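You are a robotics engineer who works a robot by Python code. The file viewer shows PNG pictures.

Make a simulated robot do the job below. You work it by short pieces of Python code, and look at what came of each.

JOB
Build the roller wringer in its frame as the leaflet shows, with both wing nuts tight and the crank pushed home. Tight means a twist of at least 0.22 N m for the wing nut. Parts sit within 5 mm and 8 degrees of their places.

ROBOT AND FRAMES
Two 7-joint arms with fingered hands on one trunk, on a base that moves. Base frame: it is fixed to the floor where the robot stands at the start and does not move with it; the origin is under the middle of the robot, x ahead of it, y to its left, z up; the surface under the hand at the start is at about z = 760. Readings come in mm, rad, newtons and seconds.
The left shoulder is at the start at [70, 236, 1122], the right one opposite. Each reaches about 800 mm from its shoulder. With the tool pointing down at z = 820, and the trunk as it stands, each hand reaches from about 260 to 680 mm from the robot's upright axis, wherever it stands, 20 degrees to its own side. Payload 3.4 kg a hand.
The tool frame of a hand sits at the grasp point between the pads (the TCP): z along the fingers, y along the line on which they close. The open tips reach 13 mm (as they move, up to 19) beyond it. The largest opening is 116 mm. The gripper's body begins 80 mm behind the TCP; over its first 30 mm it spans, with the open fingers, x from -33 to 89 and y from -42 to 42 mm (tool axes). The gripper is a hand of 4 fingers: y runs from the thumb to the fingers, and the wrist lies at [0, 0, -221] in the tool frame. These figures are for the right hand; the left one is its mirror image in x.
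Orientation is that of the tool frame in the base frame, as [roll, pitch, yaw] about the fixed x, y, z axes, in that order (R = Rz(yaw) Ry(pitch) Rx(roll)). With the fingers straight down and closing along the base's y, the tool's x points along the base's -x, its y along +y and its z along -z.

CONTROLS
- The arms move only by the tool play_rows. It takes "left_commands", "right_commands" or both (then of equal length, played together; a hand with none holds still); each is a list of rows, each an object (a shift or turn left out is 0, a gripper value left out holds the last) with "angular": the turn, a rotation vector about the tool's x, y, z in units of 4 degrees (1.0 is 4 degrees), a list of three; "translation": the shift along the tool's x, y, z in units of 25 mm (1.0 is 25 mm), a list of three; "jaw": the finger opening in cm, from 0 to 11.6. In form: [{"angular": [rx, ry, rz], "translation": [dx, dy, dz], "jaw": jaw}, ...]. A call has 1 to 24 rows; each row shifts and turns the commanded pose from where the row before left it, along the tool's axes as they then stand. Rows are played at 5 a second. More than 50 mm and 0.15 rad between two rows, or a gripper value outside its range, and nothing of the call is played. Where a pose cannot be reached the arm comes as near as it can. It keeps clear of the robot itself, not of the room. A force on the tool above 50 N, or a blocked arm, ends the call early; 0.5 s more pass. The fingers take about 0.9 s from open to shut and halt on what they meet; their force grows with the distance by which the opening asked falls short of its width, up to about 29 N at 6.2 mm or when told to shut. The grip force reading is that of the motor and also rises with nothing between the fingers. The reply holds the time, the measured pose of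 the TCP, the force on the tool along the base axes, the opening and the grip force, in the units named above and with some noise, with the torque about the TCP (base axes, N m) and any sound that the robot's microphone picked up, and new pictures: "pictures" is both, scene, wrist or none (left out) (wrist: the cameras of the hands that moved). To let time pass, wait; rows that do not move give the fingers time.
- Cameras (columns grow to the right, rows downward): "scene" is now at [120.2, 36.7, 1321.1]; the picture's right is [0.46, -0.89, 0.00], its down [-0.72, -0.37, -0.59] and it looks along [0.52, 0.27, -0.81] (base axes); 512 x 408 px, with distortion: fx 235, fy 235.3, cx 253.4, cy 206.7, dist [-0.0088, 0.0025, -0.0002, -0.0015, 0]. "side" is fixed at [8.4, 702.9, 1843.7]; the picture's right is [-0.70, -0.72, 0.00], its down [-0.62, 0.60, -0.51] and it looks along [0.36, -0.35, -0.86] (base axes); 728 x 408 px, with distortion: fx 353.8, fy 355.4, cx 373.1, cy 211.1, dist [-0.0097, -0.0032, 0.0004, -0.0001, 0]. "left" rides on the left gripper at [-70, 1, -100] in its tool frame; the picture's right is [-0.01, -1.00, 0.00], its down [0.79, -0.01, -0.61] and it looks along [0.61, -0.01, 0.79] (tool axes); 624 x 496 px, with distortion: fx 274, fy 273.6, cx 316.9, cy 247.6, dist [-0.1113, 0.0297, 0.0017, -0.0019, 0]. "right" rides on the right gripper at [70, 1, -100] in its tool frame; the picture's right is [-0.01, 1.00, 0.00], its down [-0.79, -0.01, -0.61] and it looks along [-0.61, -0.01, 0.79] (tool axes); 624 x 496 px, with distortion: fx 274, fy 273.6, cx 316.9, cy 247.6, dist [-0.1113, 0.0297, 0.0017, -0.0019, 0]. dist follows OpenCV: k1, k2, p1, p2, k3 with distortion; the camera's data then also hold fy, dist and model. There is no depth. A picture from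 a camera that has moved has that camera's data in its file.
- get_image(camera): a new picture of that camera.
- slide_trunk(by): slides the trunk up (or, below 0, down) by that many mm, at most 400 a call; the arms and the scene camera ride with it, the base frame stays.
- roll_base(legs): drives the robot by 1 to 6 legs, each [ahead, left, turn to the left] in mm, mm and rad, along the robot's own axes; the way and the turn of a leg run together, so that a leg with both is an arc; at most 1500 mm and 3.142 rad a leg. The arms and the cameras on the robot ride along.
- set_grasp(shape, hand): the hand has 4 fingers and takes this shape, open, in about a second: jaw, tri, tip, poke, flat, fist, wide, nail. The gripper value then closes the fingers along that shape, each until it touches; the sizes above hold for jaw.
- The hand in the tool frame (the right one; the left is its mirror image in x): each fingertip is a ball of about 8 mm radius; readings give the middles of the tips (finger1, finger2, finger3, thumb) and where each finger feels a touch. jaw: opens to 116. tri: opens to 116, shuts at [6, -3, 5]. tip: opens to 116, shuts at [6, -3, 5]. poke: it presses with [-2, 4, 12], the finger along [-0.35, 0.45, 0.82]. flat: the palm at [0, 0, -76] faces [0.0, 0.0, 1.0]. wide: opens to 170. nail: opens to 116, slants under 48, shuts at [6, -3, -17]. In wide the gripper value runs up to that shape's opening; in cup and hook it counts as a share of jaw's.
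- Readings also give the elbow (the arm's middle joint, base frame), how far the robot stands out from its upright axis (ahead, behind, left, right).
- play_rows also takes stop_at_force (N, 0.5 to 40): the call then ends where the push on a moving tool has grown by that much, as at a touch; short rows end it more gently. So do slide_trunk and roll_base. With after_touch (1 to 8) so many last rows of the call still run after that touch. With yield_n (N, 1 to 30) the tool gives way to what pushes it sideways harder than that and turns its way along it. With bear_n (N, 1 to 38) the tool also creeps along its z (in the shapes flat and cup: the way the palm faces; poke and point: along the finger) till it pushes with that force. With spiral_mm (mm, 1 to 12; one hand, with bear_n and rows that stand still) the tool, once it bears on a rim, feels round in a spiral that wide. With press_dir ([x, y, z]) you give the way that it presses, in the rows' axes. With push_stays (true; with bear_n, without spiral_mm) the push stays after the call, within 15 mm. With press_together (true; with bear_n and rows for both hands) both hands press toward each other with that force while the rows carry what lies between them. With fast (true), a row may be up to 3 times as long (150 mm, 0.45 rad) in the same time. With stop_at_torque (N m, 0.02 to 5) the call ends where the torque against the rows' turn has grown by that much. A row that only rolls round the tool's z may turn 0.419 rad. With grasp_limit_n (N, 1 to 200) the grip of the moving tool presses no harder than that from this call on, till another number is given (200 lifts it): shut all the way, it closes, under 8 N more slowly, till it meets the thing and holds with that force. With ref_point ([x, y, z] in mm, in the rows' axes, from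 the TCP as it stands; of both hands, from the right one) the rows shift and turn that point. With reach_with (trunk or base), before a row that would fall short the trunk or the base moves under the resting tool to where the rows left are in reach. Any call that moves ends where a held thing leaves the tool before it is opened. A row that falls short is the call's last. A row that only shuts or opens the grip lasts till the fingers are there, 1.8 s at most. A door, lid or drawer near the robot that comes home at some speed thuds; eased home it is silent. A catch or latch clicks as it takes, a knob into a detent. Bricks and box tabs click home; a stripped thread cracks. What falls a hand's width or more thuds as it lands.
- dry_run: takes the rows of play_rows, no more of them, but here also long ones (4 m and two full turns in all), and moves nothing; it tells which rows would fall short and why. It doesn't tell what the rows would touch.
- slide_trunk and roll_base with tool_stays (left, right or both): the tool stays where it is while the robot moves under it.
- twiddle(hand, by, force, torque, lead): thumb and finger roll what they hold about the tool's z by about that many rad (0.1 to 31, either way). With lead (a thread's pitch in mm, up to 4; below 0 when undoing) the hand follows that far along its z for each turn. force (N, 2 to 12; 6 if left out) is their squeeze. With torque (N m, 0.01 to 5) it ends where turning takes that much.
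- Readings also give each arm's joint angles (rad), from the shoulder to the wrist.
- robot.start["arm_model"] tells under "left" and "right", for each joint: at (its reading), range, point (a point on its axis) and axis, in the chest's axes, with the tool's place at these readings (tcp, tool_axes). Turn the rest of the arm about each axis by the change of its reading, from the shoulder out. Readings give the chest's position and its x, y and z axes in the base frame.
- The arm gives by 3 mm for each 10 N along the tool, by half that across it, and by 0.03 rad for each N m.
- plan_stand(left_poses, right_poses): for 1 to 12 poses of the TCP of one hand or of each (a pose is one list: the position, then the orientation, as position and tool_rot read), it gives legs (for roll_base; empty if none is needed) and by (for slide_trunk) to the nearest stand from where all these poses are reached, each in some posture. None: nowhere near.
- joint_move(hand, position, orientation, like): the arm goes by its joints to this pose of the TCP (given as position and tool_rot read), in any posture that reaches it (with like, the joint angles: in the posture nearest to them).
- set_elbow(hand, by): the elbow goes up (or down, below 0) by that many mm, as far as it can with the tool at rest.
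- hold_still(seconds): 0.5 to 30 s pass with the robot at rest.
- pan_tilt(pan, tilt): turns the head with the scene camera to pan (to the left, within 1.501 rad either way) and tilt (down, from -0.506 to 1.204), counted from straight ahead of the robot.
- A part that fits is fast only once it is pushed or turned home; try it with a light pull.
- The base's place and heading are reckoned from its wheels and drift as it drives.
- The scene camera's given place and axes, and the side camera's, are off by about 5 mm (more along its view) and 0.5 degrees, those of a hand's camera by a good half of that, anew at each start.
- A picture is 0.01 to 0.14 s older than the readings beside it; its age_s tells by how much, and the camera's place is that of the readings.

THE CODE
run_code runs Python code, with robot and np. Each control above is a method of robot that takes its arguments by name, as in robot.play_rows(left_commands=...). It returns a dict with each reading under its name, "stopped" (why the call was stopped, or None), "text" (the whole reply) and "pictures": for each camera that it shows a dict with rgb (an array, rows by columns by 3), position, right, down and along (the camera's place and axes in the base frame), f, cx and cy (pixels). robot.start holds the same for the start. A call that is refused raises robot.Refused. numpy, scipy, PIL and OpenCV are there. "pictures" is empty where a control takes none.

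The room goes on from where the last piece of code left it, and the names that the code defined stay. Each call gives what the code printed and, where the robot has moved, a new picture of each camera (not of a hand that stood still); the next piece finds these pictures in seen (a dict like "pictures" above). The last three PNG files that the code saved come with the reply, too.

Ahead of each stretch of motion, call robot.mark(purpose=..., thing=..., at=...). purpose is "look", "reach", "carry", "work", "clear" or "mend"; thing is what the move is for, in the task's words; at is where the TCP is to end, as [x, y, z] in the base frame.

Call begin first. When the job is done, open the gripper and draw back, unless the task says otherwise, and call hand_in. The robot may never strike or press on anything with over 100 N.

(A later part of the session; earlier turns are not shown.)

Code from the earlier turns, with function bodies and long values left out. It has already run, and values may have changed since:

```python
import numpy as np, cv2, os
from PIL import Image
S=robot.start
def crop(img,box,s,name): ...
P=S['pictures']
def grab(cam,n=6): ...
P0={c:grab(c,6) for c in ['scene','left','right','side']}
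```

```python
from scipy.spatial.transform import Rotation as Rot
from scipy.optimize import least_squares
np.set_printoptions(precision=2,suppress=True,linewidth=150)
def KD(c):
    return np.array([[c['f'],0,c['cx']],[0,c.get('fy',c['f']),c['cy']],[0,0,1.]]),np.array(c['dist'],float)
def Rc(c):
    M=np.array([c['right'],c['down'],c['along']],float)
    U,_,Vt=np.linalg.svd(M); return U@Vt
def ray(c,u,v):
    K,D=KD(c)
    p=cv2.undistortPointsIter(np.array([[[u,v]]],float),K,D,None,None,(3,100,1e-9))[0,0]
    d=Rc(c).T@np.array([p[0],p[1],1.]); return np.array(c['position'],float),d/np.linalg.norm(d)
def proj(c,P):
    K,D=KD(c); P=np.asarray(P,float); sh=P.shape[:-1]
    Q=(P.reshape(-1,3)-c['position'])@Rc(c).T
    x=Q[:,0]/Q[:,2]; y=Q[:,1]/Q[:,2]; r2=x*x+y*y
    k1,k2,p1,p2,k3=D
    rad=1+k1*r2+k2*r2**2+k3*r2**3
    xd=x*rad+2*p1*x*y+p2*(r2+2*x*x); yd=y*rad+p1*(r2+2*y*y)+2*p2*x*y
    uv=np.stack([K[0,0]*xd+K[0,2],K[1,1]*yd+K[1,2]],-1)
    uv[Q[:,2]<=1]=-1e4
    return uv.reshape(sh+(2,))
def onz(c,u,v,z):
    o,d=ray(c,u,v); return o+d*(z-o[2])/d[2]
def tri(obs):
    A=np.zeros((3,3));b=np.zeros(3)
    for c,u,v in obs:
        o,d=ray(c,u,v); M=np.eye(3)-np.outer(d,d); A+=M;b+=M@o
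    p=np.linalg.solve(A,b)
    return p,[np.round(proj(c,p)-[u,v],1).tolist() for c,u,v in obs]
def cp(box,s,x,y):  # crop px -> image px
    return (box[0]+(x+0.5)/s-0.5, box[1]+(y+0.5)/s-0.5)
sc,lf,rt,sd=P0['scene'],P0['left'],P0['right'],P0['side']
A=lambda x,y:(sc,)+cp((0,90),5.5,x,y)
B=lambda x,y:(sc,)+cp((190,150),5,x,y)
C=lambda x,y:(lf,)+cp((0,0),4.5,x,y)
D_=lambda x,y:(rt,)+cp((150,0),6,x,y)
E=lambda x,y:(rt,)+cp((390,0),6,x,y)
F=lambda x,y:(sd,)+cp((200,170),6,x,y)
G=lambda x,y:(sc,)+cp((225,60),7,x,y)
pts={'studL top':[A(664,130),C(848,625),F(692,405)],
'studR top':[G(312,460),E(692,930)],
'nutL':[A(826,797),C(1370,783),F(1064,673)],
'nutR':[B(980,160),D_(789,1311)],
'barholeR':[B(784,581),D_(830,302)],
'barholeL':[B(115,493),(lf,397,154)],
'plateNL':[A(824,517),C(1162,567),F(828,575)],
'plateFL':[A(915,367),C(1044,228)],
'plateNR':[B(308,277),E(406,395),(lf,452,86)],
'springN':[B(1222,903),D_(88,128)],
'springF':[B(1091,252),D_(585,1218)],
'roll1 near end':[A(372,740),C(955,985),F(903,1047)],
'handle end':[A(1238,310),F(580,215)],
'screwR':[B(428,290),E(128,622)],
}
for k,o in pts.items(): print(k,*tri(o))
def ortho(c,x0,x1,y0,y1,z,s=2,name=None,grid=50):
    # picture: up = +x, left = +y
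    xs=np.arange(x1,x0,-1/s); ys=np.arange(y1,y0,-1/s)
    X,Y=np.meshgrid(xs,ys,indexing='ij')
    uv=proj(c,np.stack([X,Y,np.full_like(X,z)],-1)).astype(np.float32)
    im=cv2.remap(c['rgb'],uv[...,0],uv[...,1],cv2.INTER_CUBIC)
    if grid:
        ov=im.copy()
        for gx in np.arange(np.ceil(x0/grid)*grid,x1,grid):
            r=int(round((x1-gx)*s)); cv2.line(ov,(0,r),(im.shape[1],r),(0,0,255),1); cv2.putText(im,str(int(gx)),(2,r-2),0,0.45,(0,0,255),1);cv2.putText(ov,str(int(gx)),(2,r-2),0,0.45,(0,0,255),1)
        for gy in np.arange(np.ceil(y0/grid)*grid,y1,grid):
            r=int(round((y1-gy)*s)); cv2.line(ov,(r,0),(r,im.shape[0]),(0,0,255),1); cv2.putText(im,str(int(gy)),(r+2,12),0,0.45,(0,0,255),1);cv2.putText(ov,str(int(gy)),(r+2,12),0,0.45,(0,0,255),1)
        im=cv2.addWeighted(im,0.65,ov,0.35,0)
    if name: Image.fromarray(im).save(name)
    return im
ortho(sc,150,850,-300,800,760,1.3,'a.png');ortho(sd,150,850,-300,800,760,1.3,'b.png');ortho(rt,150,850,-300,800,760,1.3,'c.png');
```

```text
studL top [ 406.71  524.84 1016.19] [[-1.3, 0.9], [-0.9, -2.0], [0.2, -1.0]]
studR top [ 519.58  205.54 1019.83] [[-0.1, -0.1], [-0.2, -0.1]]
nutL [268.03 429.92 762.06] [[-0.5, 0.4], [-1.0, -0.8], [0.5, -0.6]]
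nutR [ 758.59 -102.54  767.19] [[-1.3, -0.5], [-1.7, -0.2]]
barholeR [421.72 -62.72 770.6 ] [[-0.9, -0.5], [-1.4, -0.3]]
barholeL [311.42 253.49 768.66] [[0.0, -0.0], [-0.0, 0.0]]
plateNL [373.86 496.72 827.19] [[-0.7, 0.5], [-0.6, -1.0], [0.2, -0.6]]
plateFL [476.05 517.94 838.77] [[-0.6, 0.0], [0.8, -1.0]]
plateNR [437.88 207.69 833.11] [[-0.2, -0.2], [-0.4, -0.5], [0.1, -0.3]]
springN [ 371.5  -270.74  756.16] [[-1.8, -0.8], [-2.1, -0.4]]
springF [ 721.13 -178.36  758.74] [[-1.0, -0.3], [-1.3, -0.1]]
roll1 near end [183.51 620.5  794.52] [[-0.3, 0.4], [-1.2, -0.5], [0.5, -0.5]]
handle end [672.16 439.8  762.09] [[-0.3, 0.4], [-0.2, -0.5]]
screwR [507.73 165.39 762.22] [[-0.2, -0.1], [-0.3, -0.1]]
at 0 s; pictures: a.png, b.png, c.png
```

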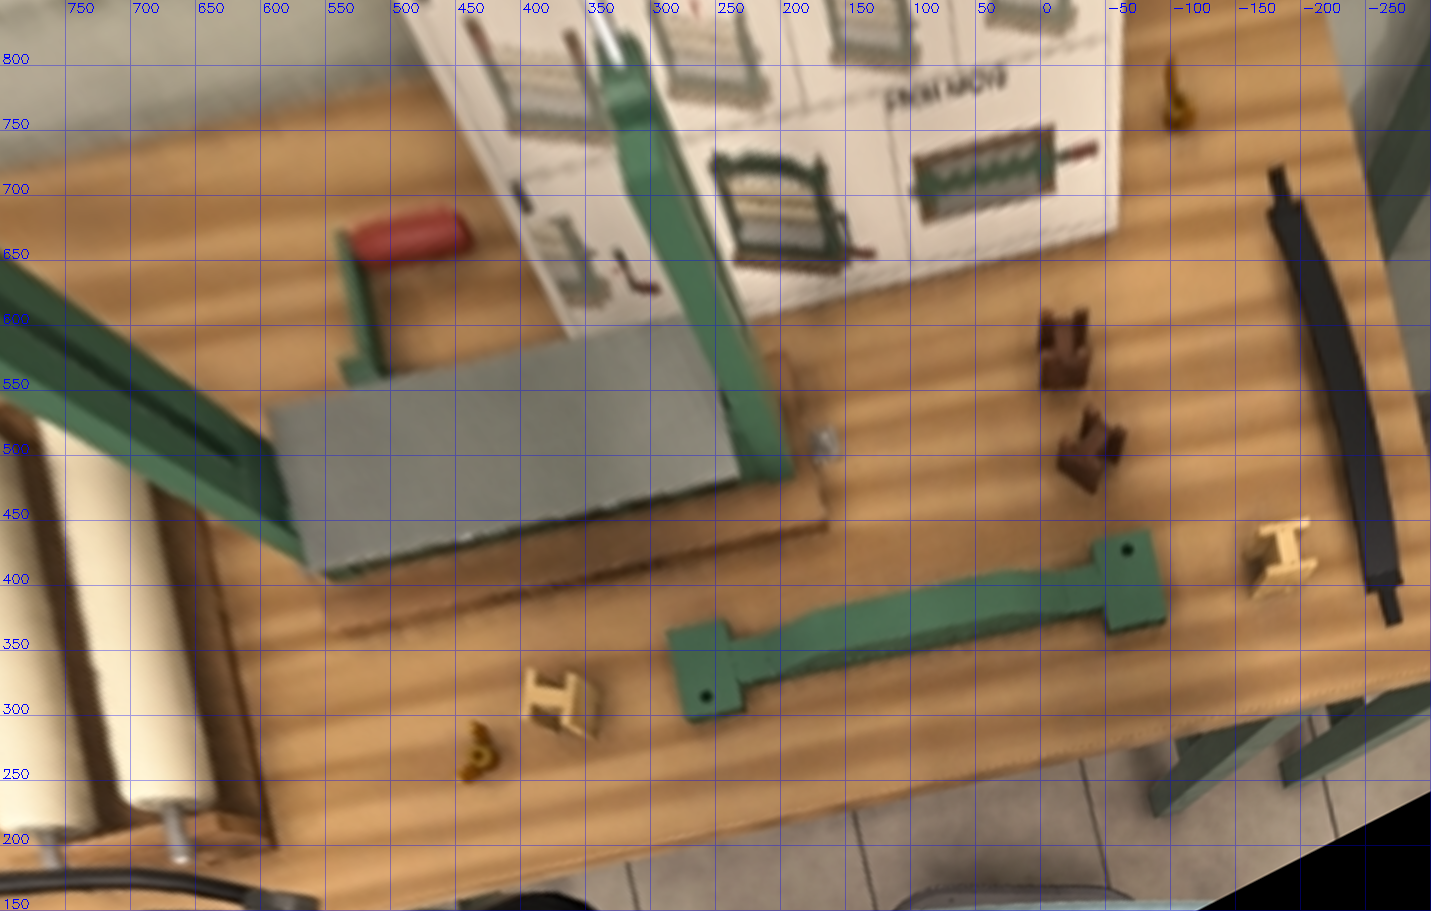

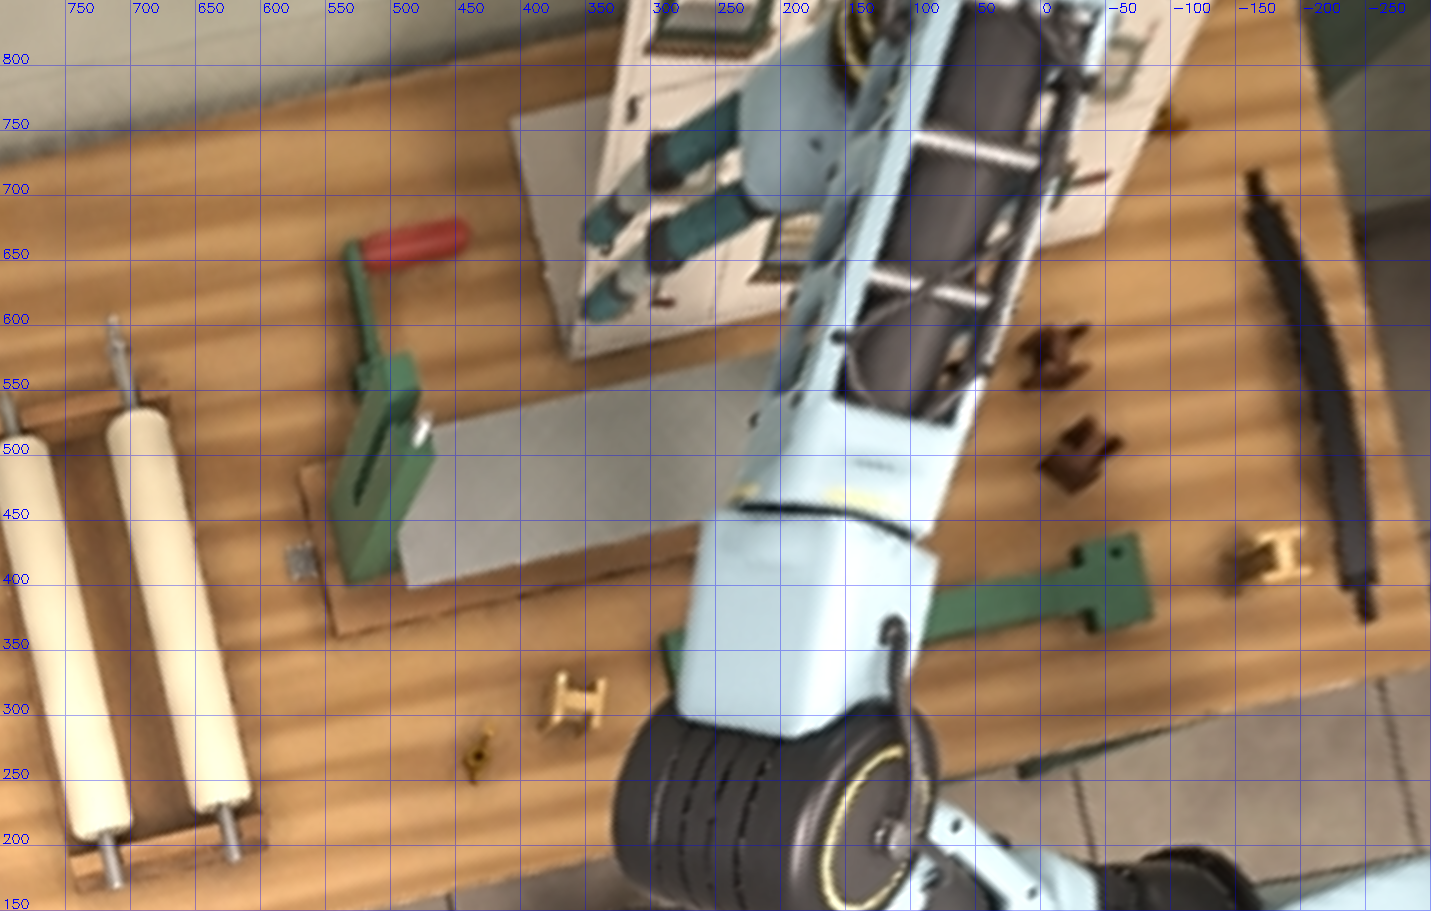

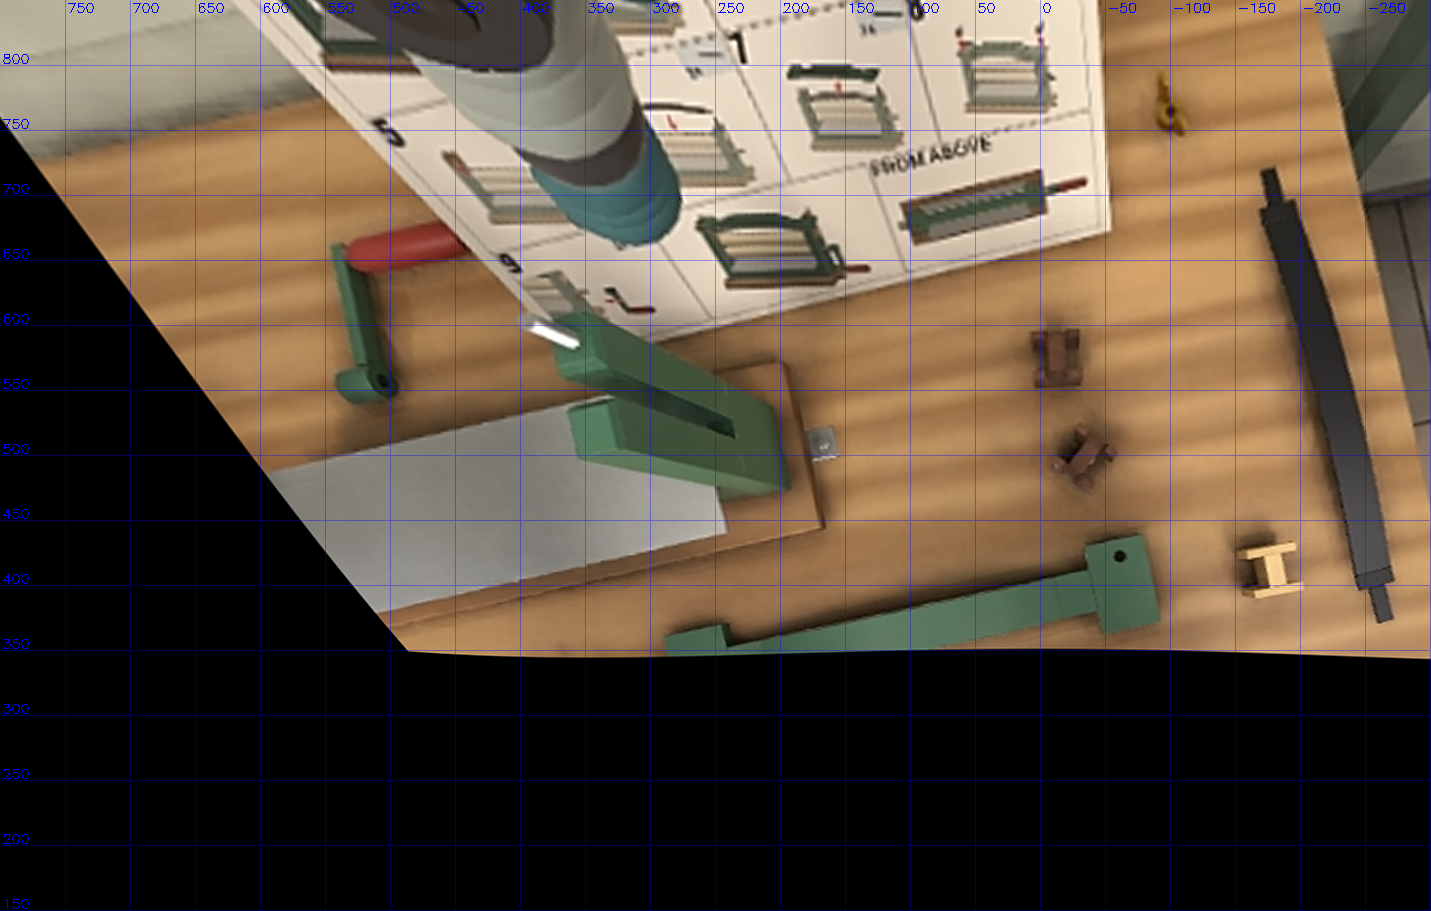

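```python
crop(lf['rgb'],(155,50,275,155),12,'a.png')
crop(lf['rgb'],(440,0,624,150),8,'b.png')
crop(rt['rgb'],(410,60,520,170),12,'c.png')
```

```text
at 0 s; pictures: a.png, b.png, c.png
```

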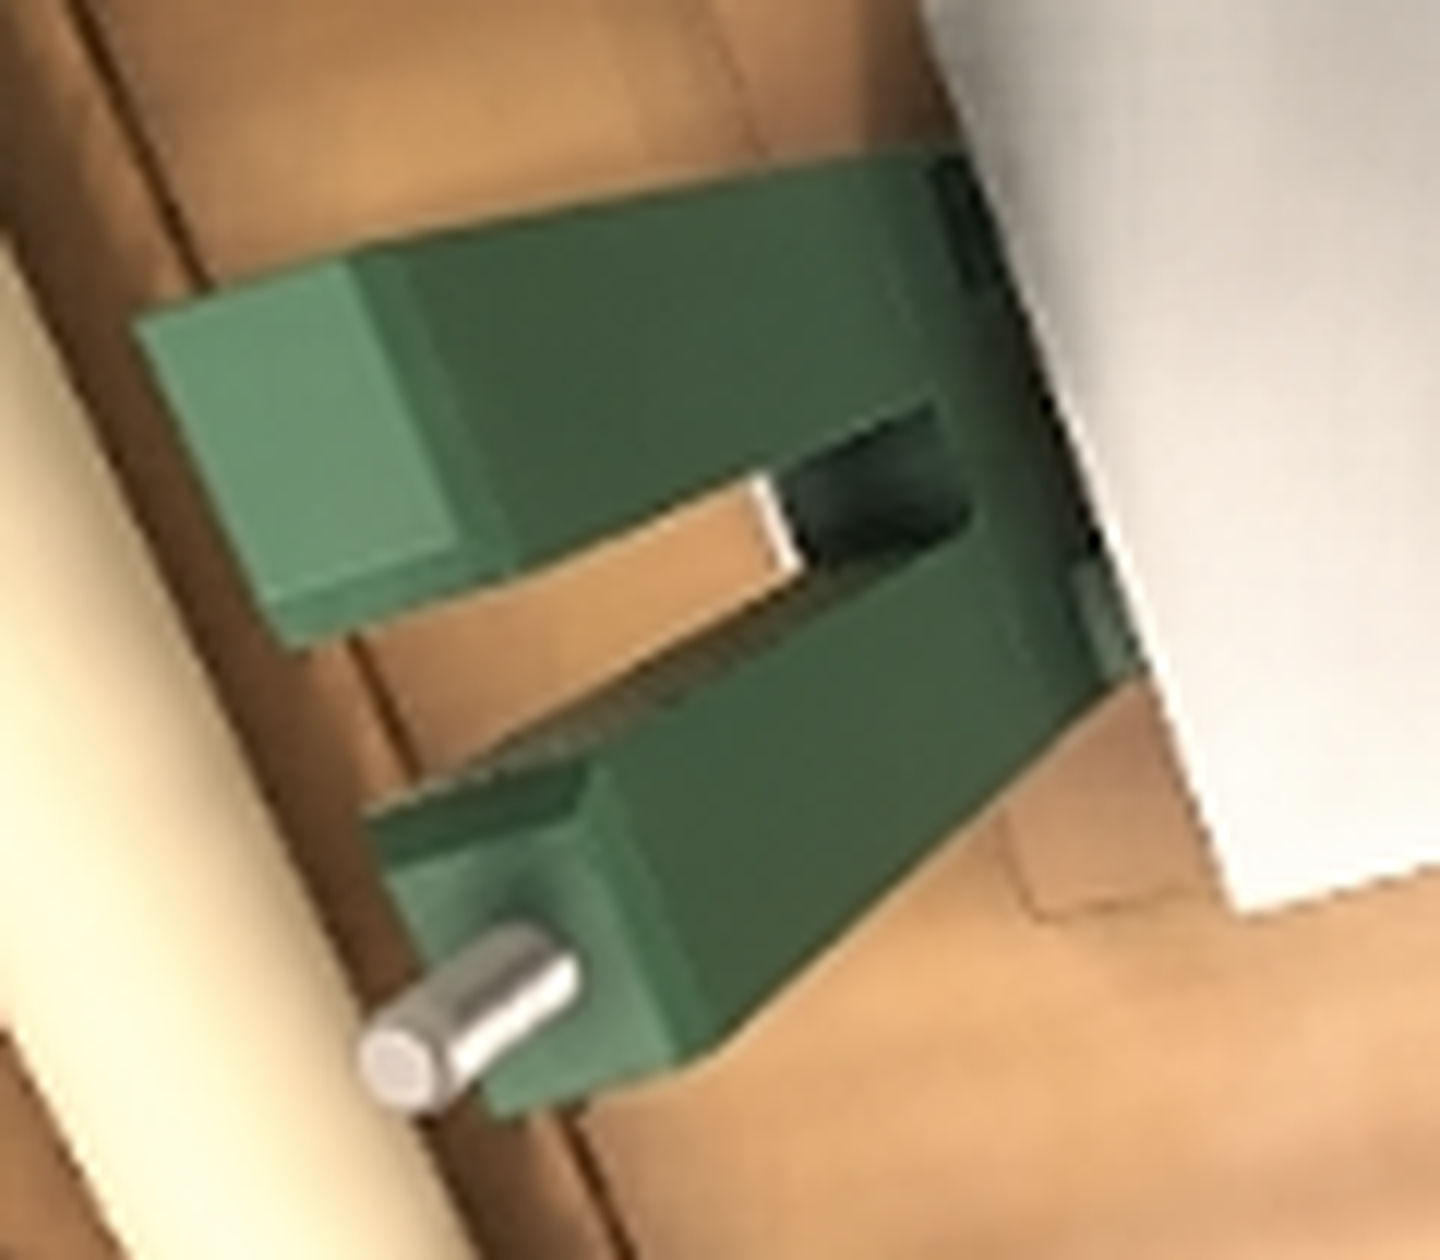

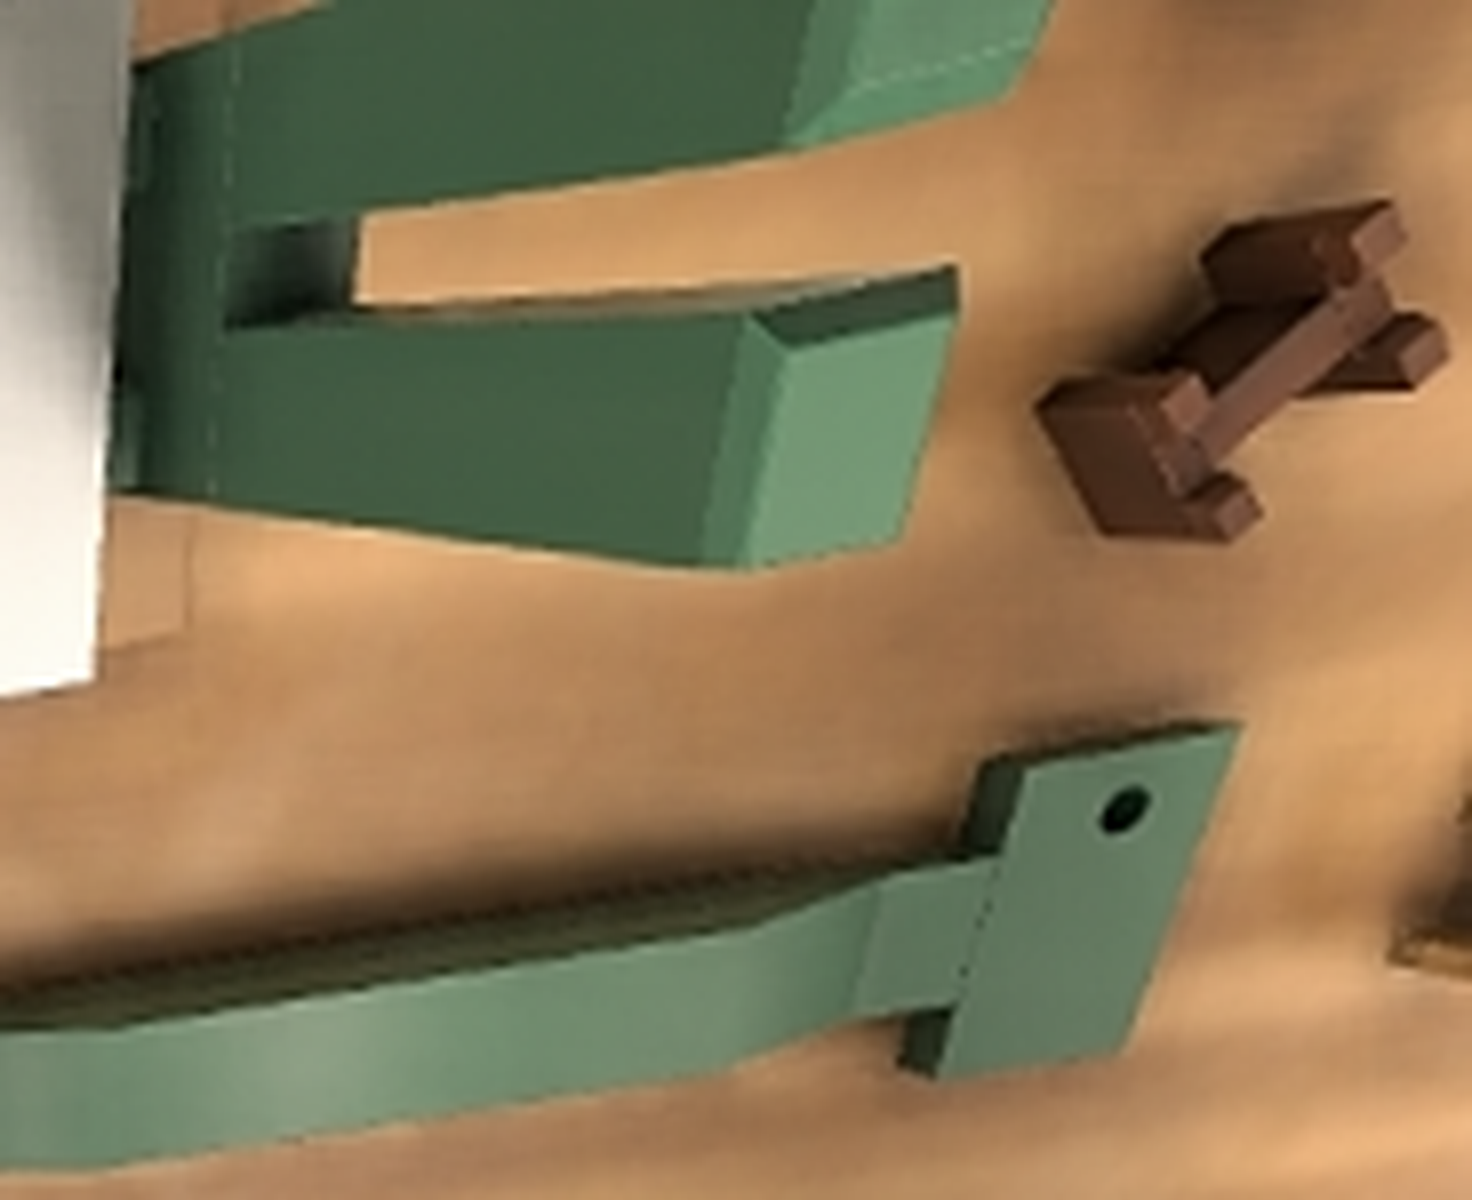

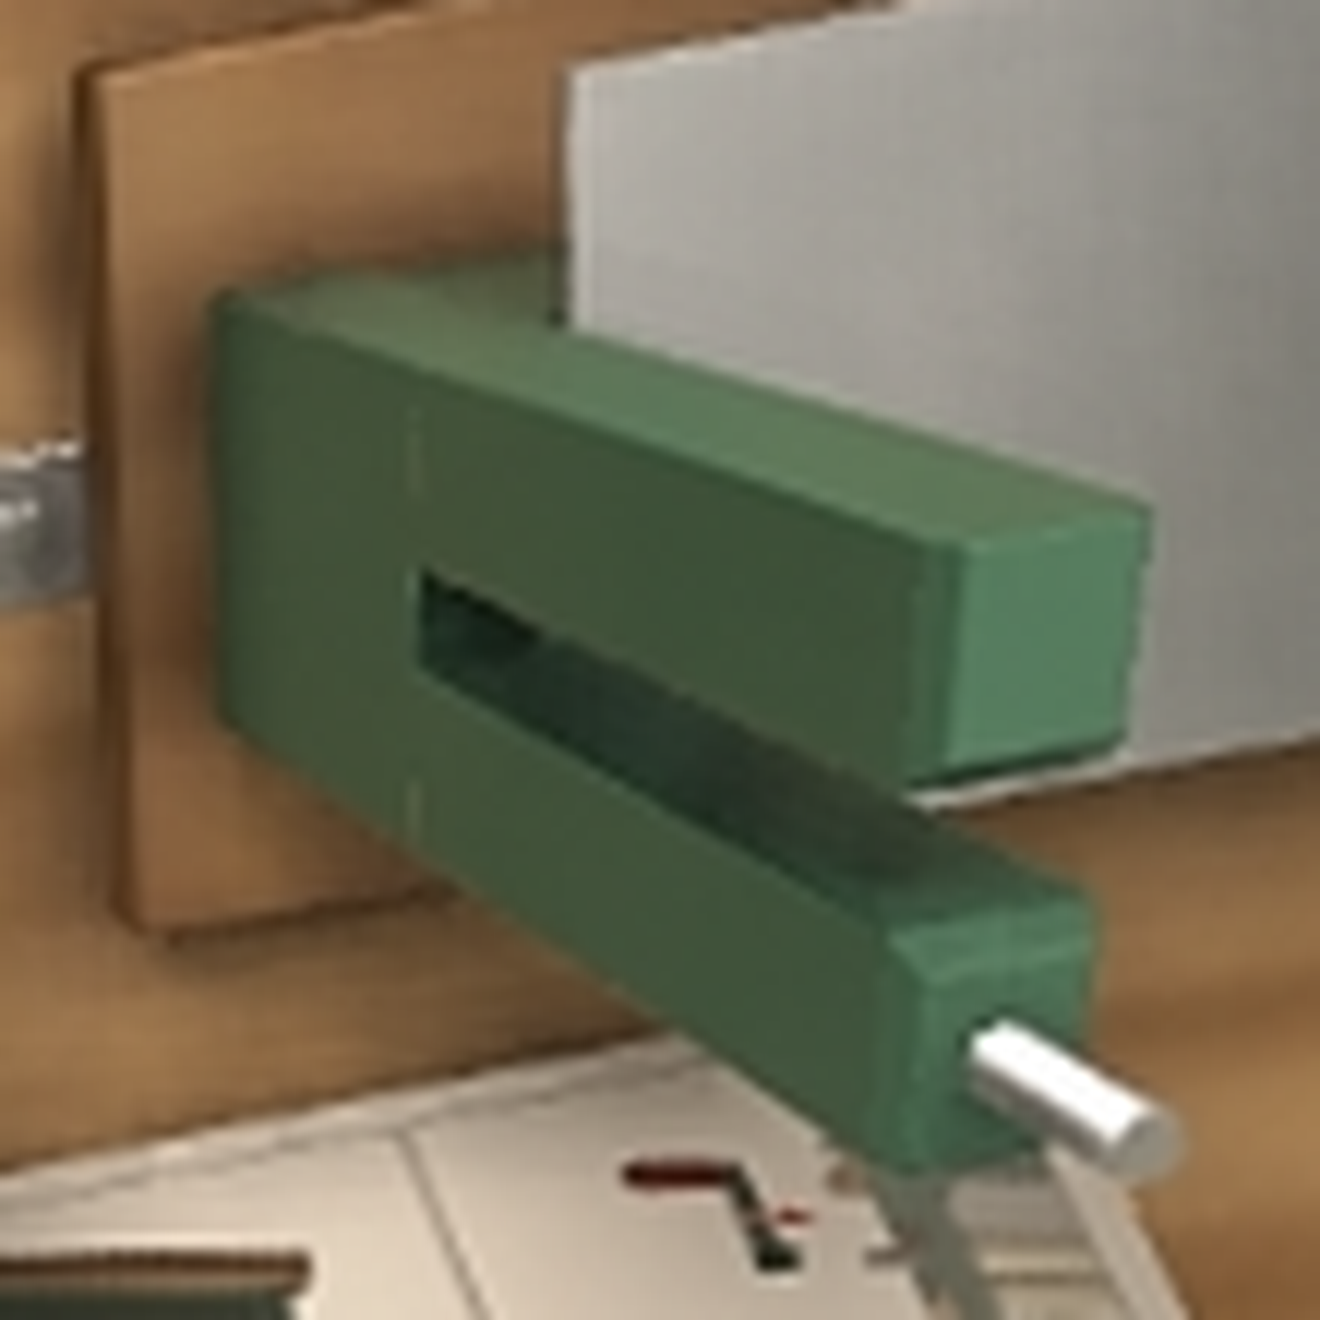

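```python
def corr(c,d):
    # d: 3 shift in cam axes, 3 rotvec in cam axes
    R=Rc(c); c2=dict(c); c2['position']=np.array(c['position'])+R.T@d[:3]
    R2=Rot.from_rotvec(d[3:]).as_matrix().T@R
    c2['right'],c2['down'],c2['along']=R2; return c2
la=lambda x,y:('left',)+cp((155,50),12,x,y)
lb=lambda x,y:('left',)+cp((440,0),8,x,y)
rc=lambda x,y:('right',)+cp((410,60),12,x,y)
nm=lambda o:({id(sc):'scene',id(lf):'left',id(rt):'right',id(sd):'side'}[id(o[0])],)+tuple(o[1:])
fobs=[(la(135,322),'W,U+t-ch,zt'),(la(347,260),'W,U-t+ch,zt'),(la(457,540),'s+ch,U-t+ch,zt'),(la(268,603),'s+ch,U+t-ch,zt'),
(la(520,570),'s,U-t,zt-cv'),(la(288,650),'s,U+t,zt-cv'),(la(400,248),'W,U-t,zt-cv'),(la(362,818),'-s,U+t,zt-cv'),(la(605,760),'-s,U-t,zt-cv'),
(la(578,818),'-s-ch,U-t+ch,zt'),(la(388,872),'-s-ch,U+t-ch,zt'),(la(497,1118),'-W,U+t-ch,zt'),(la(677,1068),'-W,U-t+ch,zt'),
(la(935,403),'s,U-t,zs'),(la(977,515),'-s,U-t,zs'),(la(402,1065),'-ns,U,zst'),
(lb(790,350),'-s-ch,-U+t-ch,zt'),(lb(957,312),'-s-ch,-U-t+ch,zt'),(lb(898,543),'-W,-U-t+ch,zt'),(lb(745,572),'-W,-U+t-ch,zt'),(lb(750,312),'-s,-U+t,zt-cv'),
(lb(958,265),'-s,-U-t,zt-cv'),(lb(700,567),'-W,-U+t,zt-cv'),(lb(783,150),'s,-U+t,zt-cv'),(lb(1005,100),'s,-U-t,zt-cv'),(lb(843,92),'s+ch,-U+t-ch,zt'),
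(lb(232,232),'s,-U+t,zs'),(lb(225,328),'-s,-U+t,zs'),(lb(355,303),'-s,-U-t,zs'),
(rc(968,545),'-W,-U-t+ch,zt'),(rc(1152,510),'-W,-U+t-ch,zt'),(rc(1125,735),'-s-ch,-U+t-ch,zt'),(rc(945,768),'-s-ch,-U-t+ch,zt'),(rc(903,785),'-s,-U-t,zt-cv'),
(rc(880,935),'s,-U-t,zt-cv'),(rc(1092,895),'s,-U+t,zt-cv'),(rc(922,975),'s+ch,-U-t+ch,zt'),(rc(903,1175),'W,-U-t+ch,zt'),
(rc(420,570),'-s,-U-t,zs'),(rc(420,665),'s,-U-t,zs'),(rc(215,293),'-W,-U-t,zb'),(rc(222,720),'W,-U-t,zb'),(rc(1150,1143),'ns,-U,zst'),
(nm(A(664,130)),'-ns,U,zst'),(nm(F(692,405)),'-ns,U,zst'),(nm(G(312,460)),'ns,-U,zst'),
(nm(B(377,305)),'-W,-U-t,zb'),(nm(F(757,628)),'-W,U+t,zb'),
(nm(A(824,517)),'-pn,pu,pz0'),(nm(C(1162,567)),'-pn,pu,pz0'),(nm(F(828,575)),'-pn,pu,pz0'),
(nm(A(915,367)),'pn,pu,pz1'),(nm(C(1044,228)),'pn,pu,pz1'),(nm(B(308,277)),'-pn,-pu,pz0'),(nm(E(406,395)),'-pn,-pu,pz0'),(lb(93,680),'-pn,-pu,pz0'),
]
fp0=dict(cx=463,cy=365,yaw=0.22,U=165,t=13,W=35,s=8,ch=3,cv=8,zt=990,zs=850,zb=775,ns=22,zst=1018,pn=52,pu=148,pz0=828,pz1=838)
free={k:[nm(x) for x in pts[k]] for k in ['nutL','nutR','springN','springF','roll1 near end','handle end','screwR']}
free['barholeR']=[nm(x) for x in pts['barholeR']]+[lb(1124,810)]
free['barcornerFR']=[nm(B(826,568)),nm(D_(778,372)),lb(1243,722)]
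free['barcornerFRi']=[nm(B(735,548)),nm(D_(925,325)),lb(1025,768)]
free['barcornerNRi']=[nm(B(722,680)),nm(D_(865,55)),lb(940,1080)]
free['barcornerNR']=[nm(B(822,697)),nm(D_(710,102)),lb(1120,1052)]
cams=['scene','left','right','side']
def f2b(fp,q):
    c,s=np.cos(fp['yaw']),np.sin(fp['yaw']); q=np.asarray(q,float)
    return np.stack([fp['cx']+c*q[...,0]-s*q[...,1],fp['cy']+s*q[...,0]+c*q[...,1],q[...,2]],-1)
keys=list(fp0)
fk=list(free)
x0=np.r_[[fp0[k] for k in keys],np.zeros(24),np.concatenate([tri([(P0[o[0]],o[1],o[2]) for o in free[k]])[0] for k in fk])]
def res(x):
    fp=dict(zip(keys,x)); d=x[len(keys):len(keys)+24].reshape(4,6); X=x[len(keys)+24:].reshape(-1,3)
    cc={c:corr(P0[c],d[i]) for i,c in enumerate(cams)}
    r=[]
    for o,e in fobs: r+=list((proj(cc[o[0]],f2b(fp,eval(e,{},fp)))-o[1:])/0.4)
    for k,p in zip(fk,X):
        for o in free[k]: r+=list((proj(cc[o[0]],p)-o[1:])/0.5)
    for i,c in enumerate(cams):
        sg=(2,0.004) if c in('left','right') else (4,0.007)
        r+=list(d[i,:3]/sg[0])+list(d[i,3:]/sg[1])
    return np.array(r)
so=least_squares(res,x0,loss='soft_l1',x_scale='jac')
fp=dict(zip(keys,so.x)); print({k:round(float(v),3) for k,v in fp.items()})
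dc=dict(zip(cams,so.x[len(keys):len(keys)+24].reshape(4,6)))
for c in cams: print(c,dc[c][:3],np.degrees(dc[c][3:]))
print(dict(zip(fk,so.x[len(keys)+24:].reshape(-1,3).round(1).tolist())))
r=res(so.x); print(np.sqrt(np.mean(r**2)),np.round(r[:2*len(fobs)]*0.4,1))
```

```text
{'cx': 463.555, 'cy': 366.549, 'yaw': 0.225, 'U': 166.671, 't': 11.35, 'W': 31.876, 's': 7.492, 'ch': 2.824, 'cv': 4.595, 'zt': 989.255, 'zs': 858.112, 'zb': 778.976, 'ns': 20.871, 'zst': 1017.634, 'pn': 58.844, 'pu': 146.718, 'pz0': 830.393, 'pz1': 826.511}
scene [-0.43  1.02  3.3 ] [ 0.17 -0.25 -0.16]
left [-0.19 -0.6   0.62] [-0.04 -0.17  0.  ]
right [-0.13  0.3  -1.47] [-0.1   0.01 -0.02]
side [-0.1  -2.32 -0.47] [ 0.03  0.07 -0.14]
{'nutL': [267.9, 429.6, 765.2], 'nutR': [764.1, -100.5, 761.6], 'springN': [372.6, -267.7, 757.1], 'springF': [724.7, -176.7, 755.1], 'roll1 near end': [183.5, 619.5, 796.5], 'handle end': [667.1, 439.7, 768.6], 'screwR': [509.0, 168.1, 758.8], 'barholeR': [422.6, -60.8, 768.6], 'barcornerFR': [440.1, -77.4, 767.8], 'barcornerFRi': [429.2, -34.3, 767.4], 'barcornerNRi': [364.0, -48.1, 768.2], 'barcornerNR': [373.8, -90.1, 769.2]}
2.315449041799061 [  0.6   0.2  -0.6  -0.    0.4   1.1   0.3   0.7   0.8   0.1  -0.6  -0.2  -0.2  -0.3   0.    1.    0.1  -0.1  -0.6  -0.3  -0.2  -0.4   0.1  -0.
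   0.    0.1  -0.   -0.    0.4   2.1  -0.   -0.4   0.2  -0.6  -0.2  -0.4  -0.2  -0.6   0.2  -0.5  -0.7   1.2   0.1   1.   -0.3   0.3  -0.4   0.
   0.8  -1.2   0.5   1.3  -0.2  -0.   -0.1   1.9   1.3   1.5   0.2  -0.2  -0.7  -0.   -0.8   0.1   0.3  -0.   -0.6   0.4   0.2   0.    0.2   0.
   0.5  -0.4   0.3  -0.6  -0.   -1.   -0.1   0.6  -0.    0.    0.3   0.3  -0.4   0.2  -0.6   0.1  -0.1  -0.3   0.3  -0.2  -0.1   0.1   0.2   0.6
  -0.2  -0.1   0.1  -0.2  -0.2  -0.1   3.1   0.2  -0.9 -11.1   0.3  -0.    0.1   0.1  -0.2  -0.3]
at 0 s; pictures: none, as the robot has not moved
```

```python
crop(sd['rgb'],(390,0,560,110),8,'a.png')
crop(sd['rgb'],(280,70,450,230),8,'b.png')
im1=Image.fromarray(lf['rgb'][135:195,290:365]).resize((75*10,600),Image.LANCZOS)
im2=Image.fromarray(rt['rgb'][75:160,285:335]).resize((50*14,85*14),Image.LANCZOS)
im3=Image.fromarray(sc['rgb'][215:250,135:195]).resize((60*12,35*12),Image.LANCZOS)
W_=Image.new('RGB',(1460,1200)); W_.paste(im1,(0,0)); W_.paste(im2,(755,0)); W_.paste(im3,(0,620)); W_.save('c.png')
```

```text
at 0 s; pictures: a.png, b.png, c.png
```

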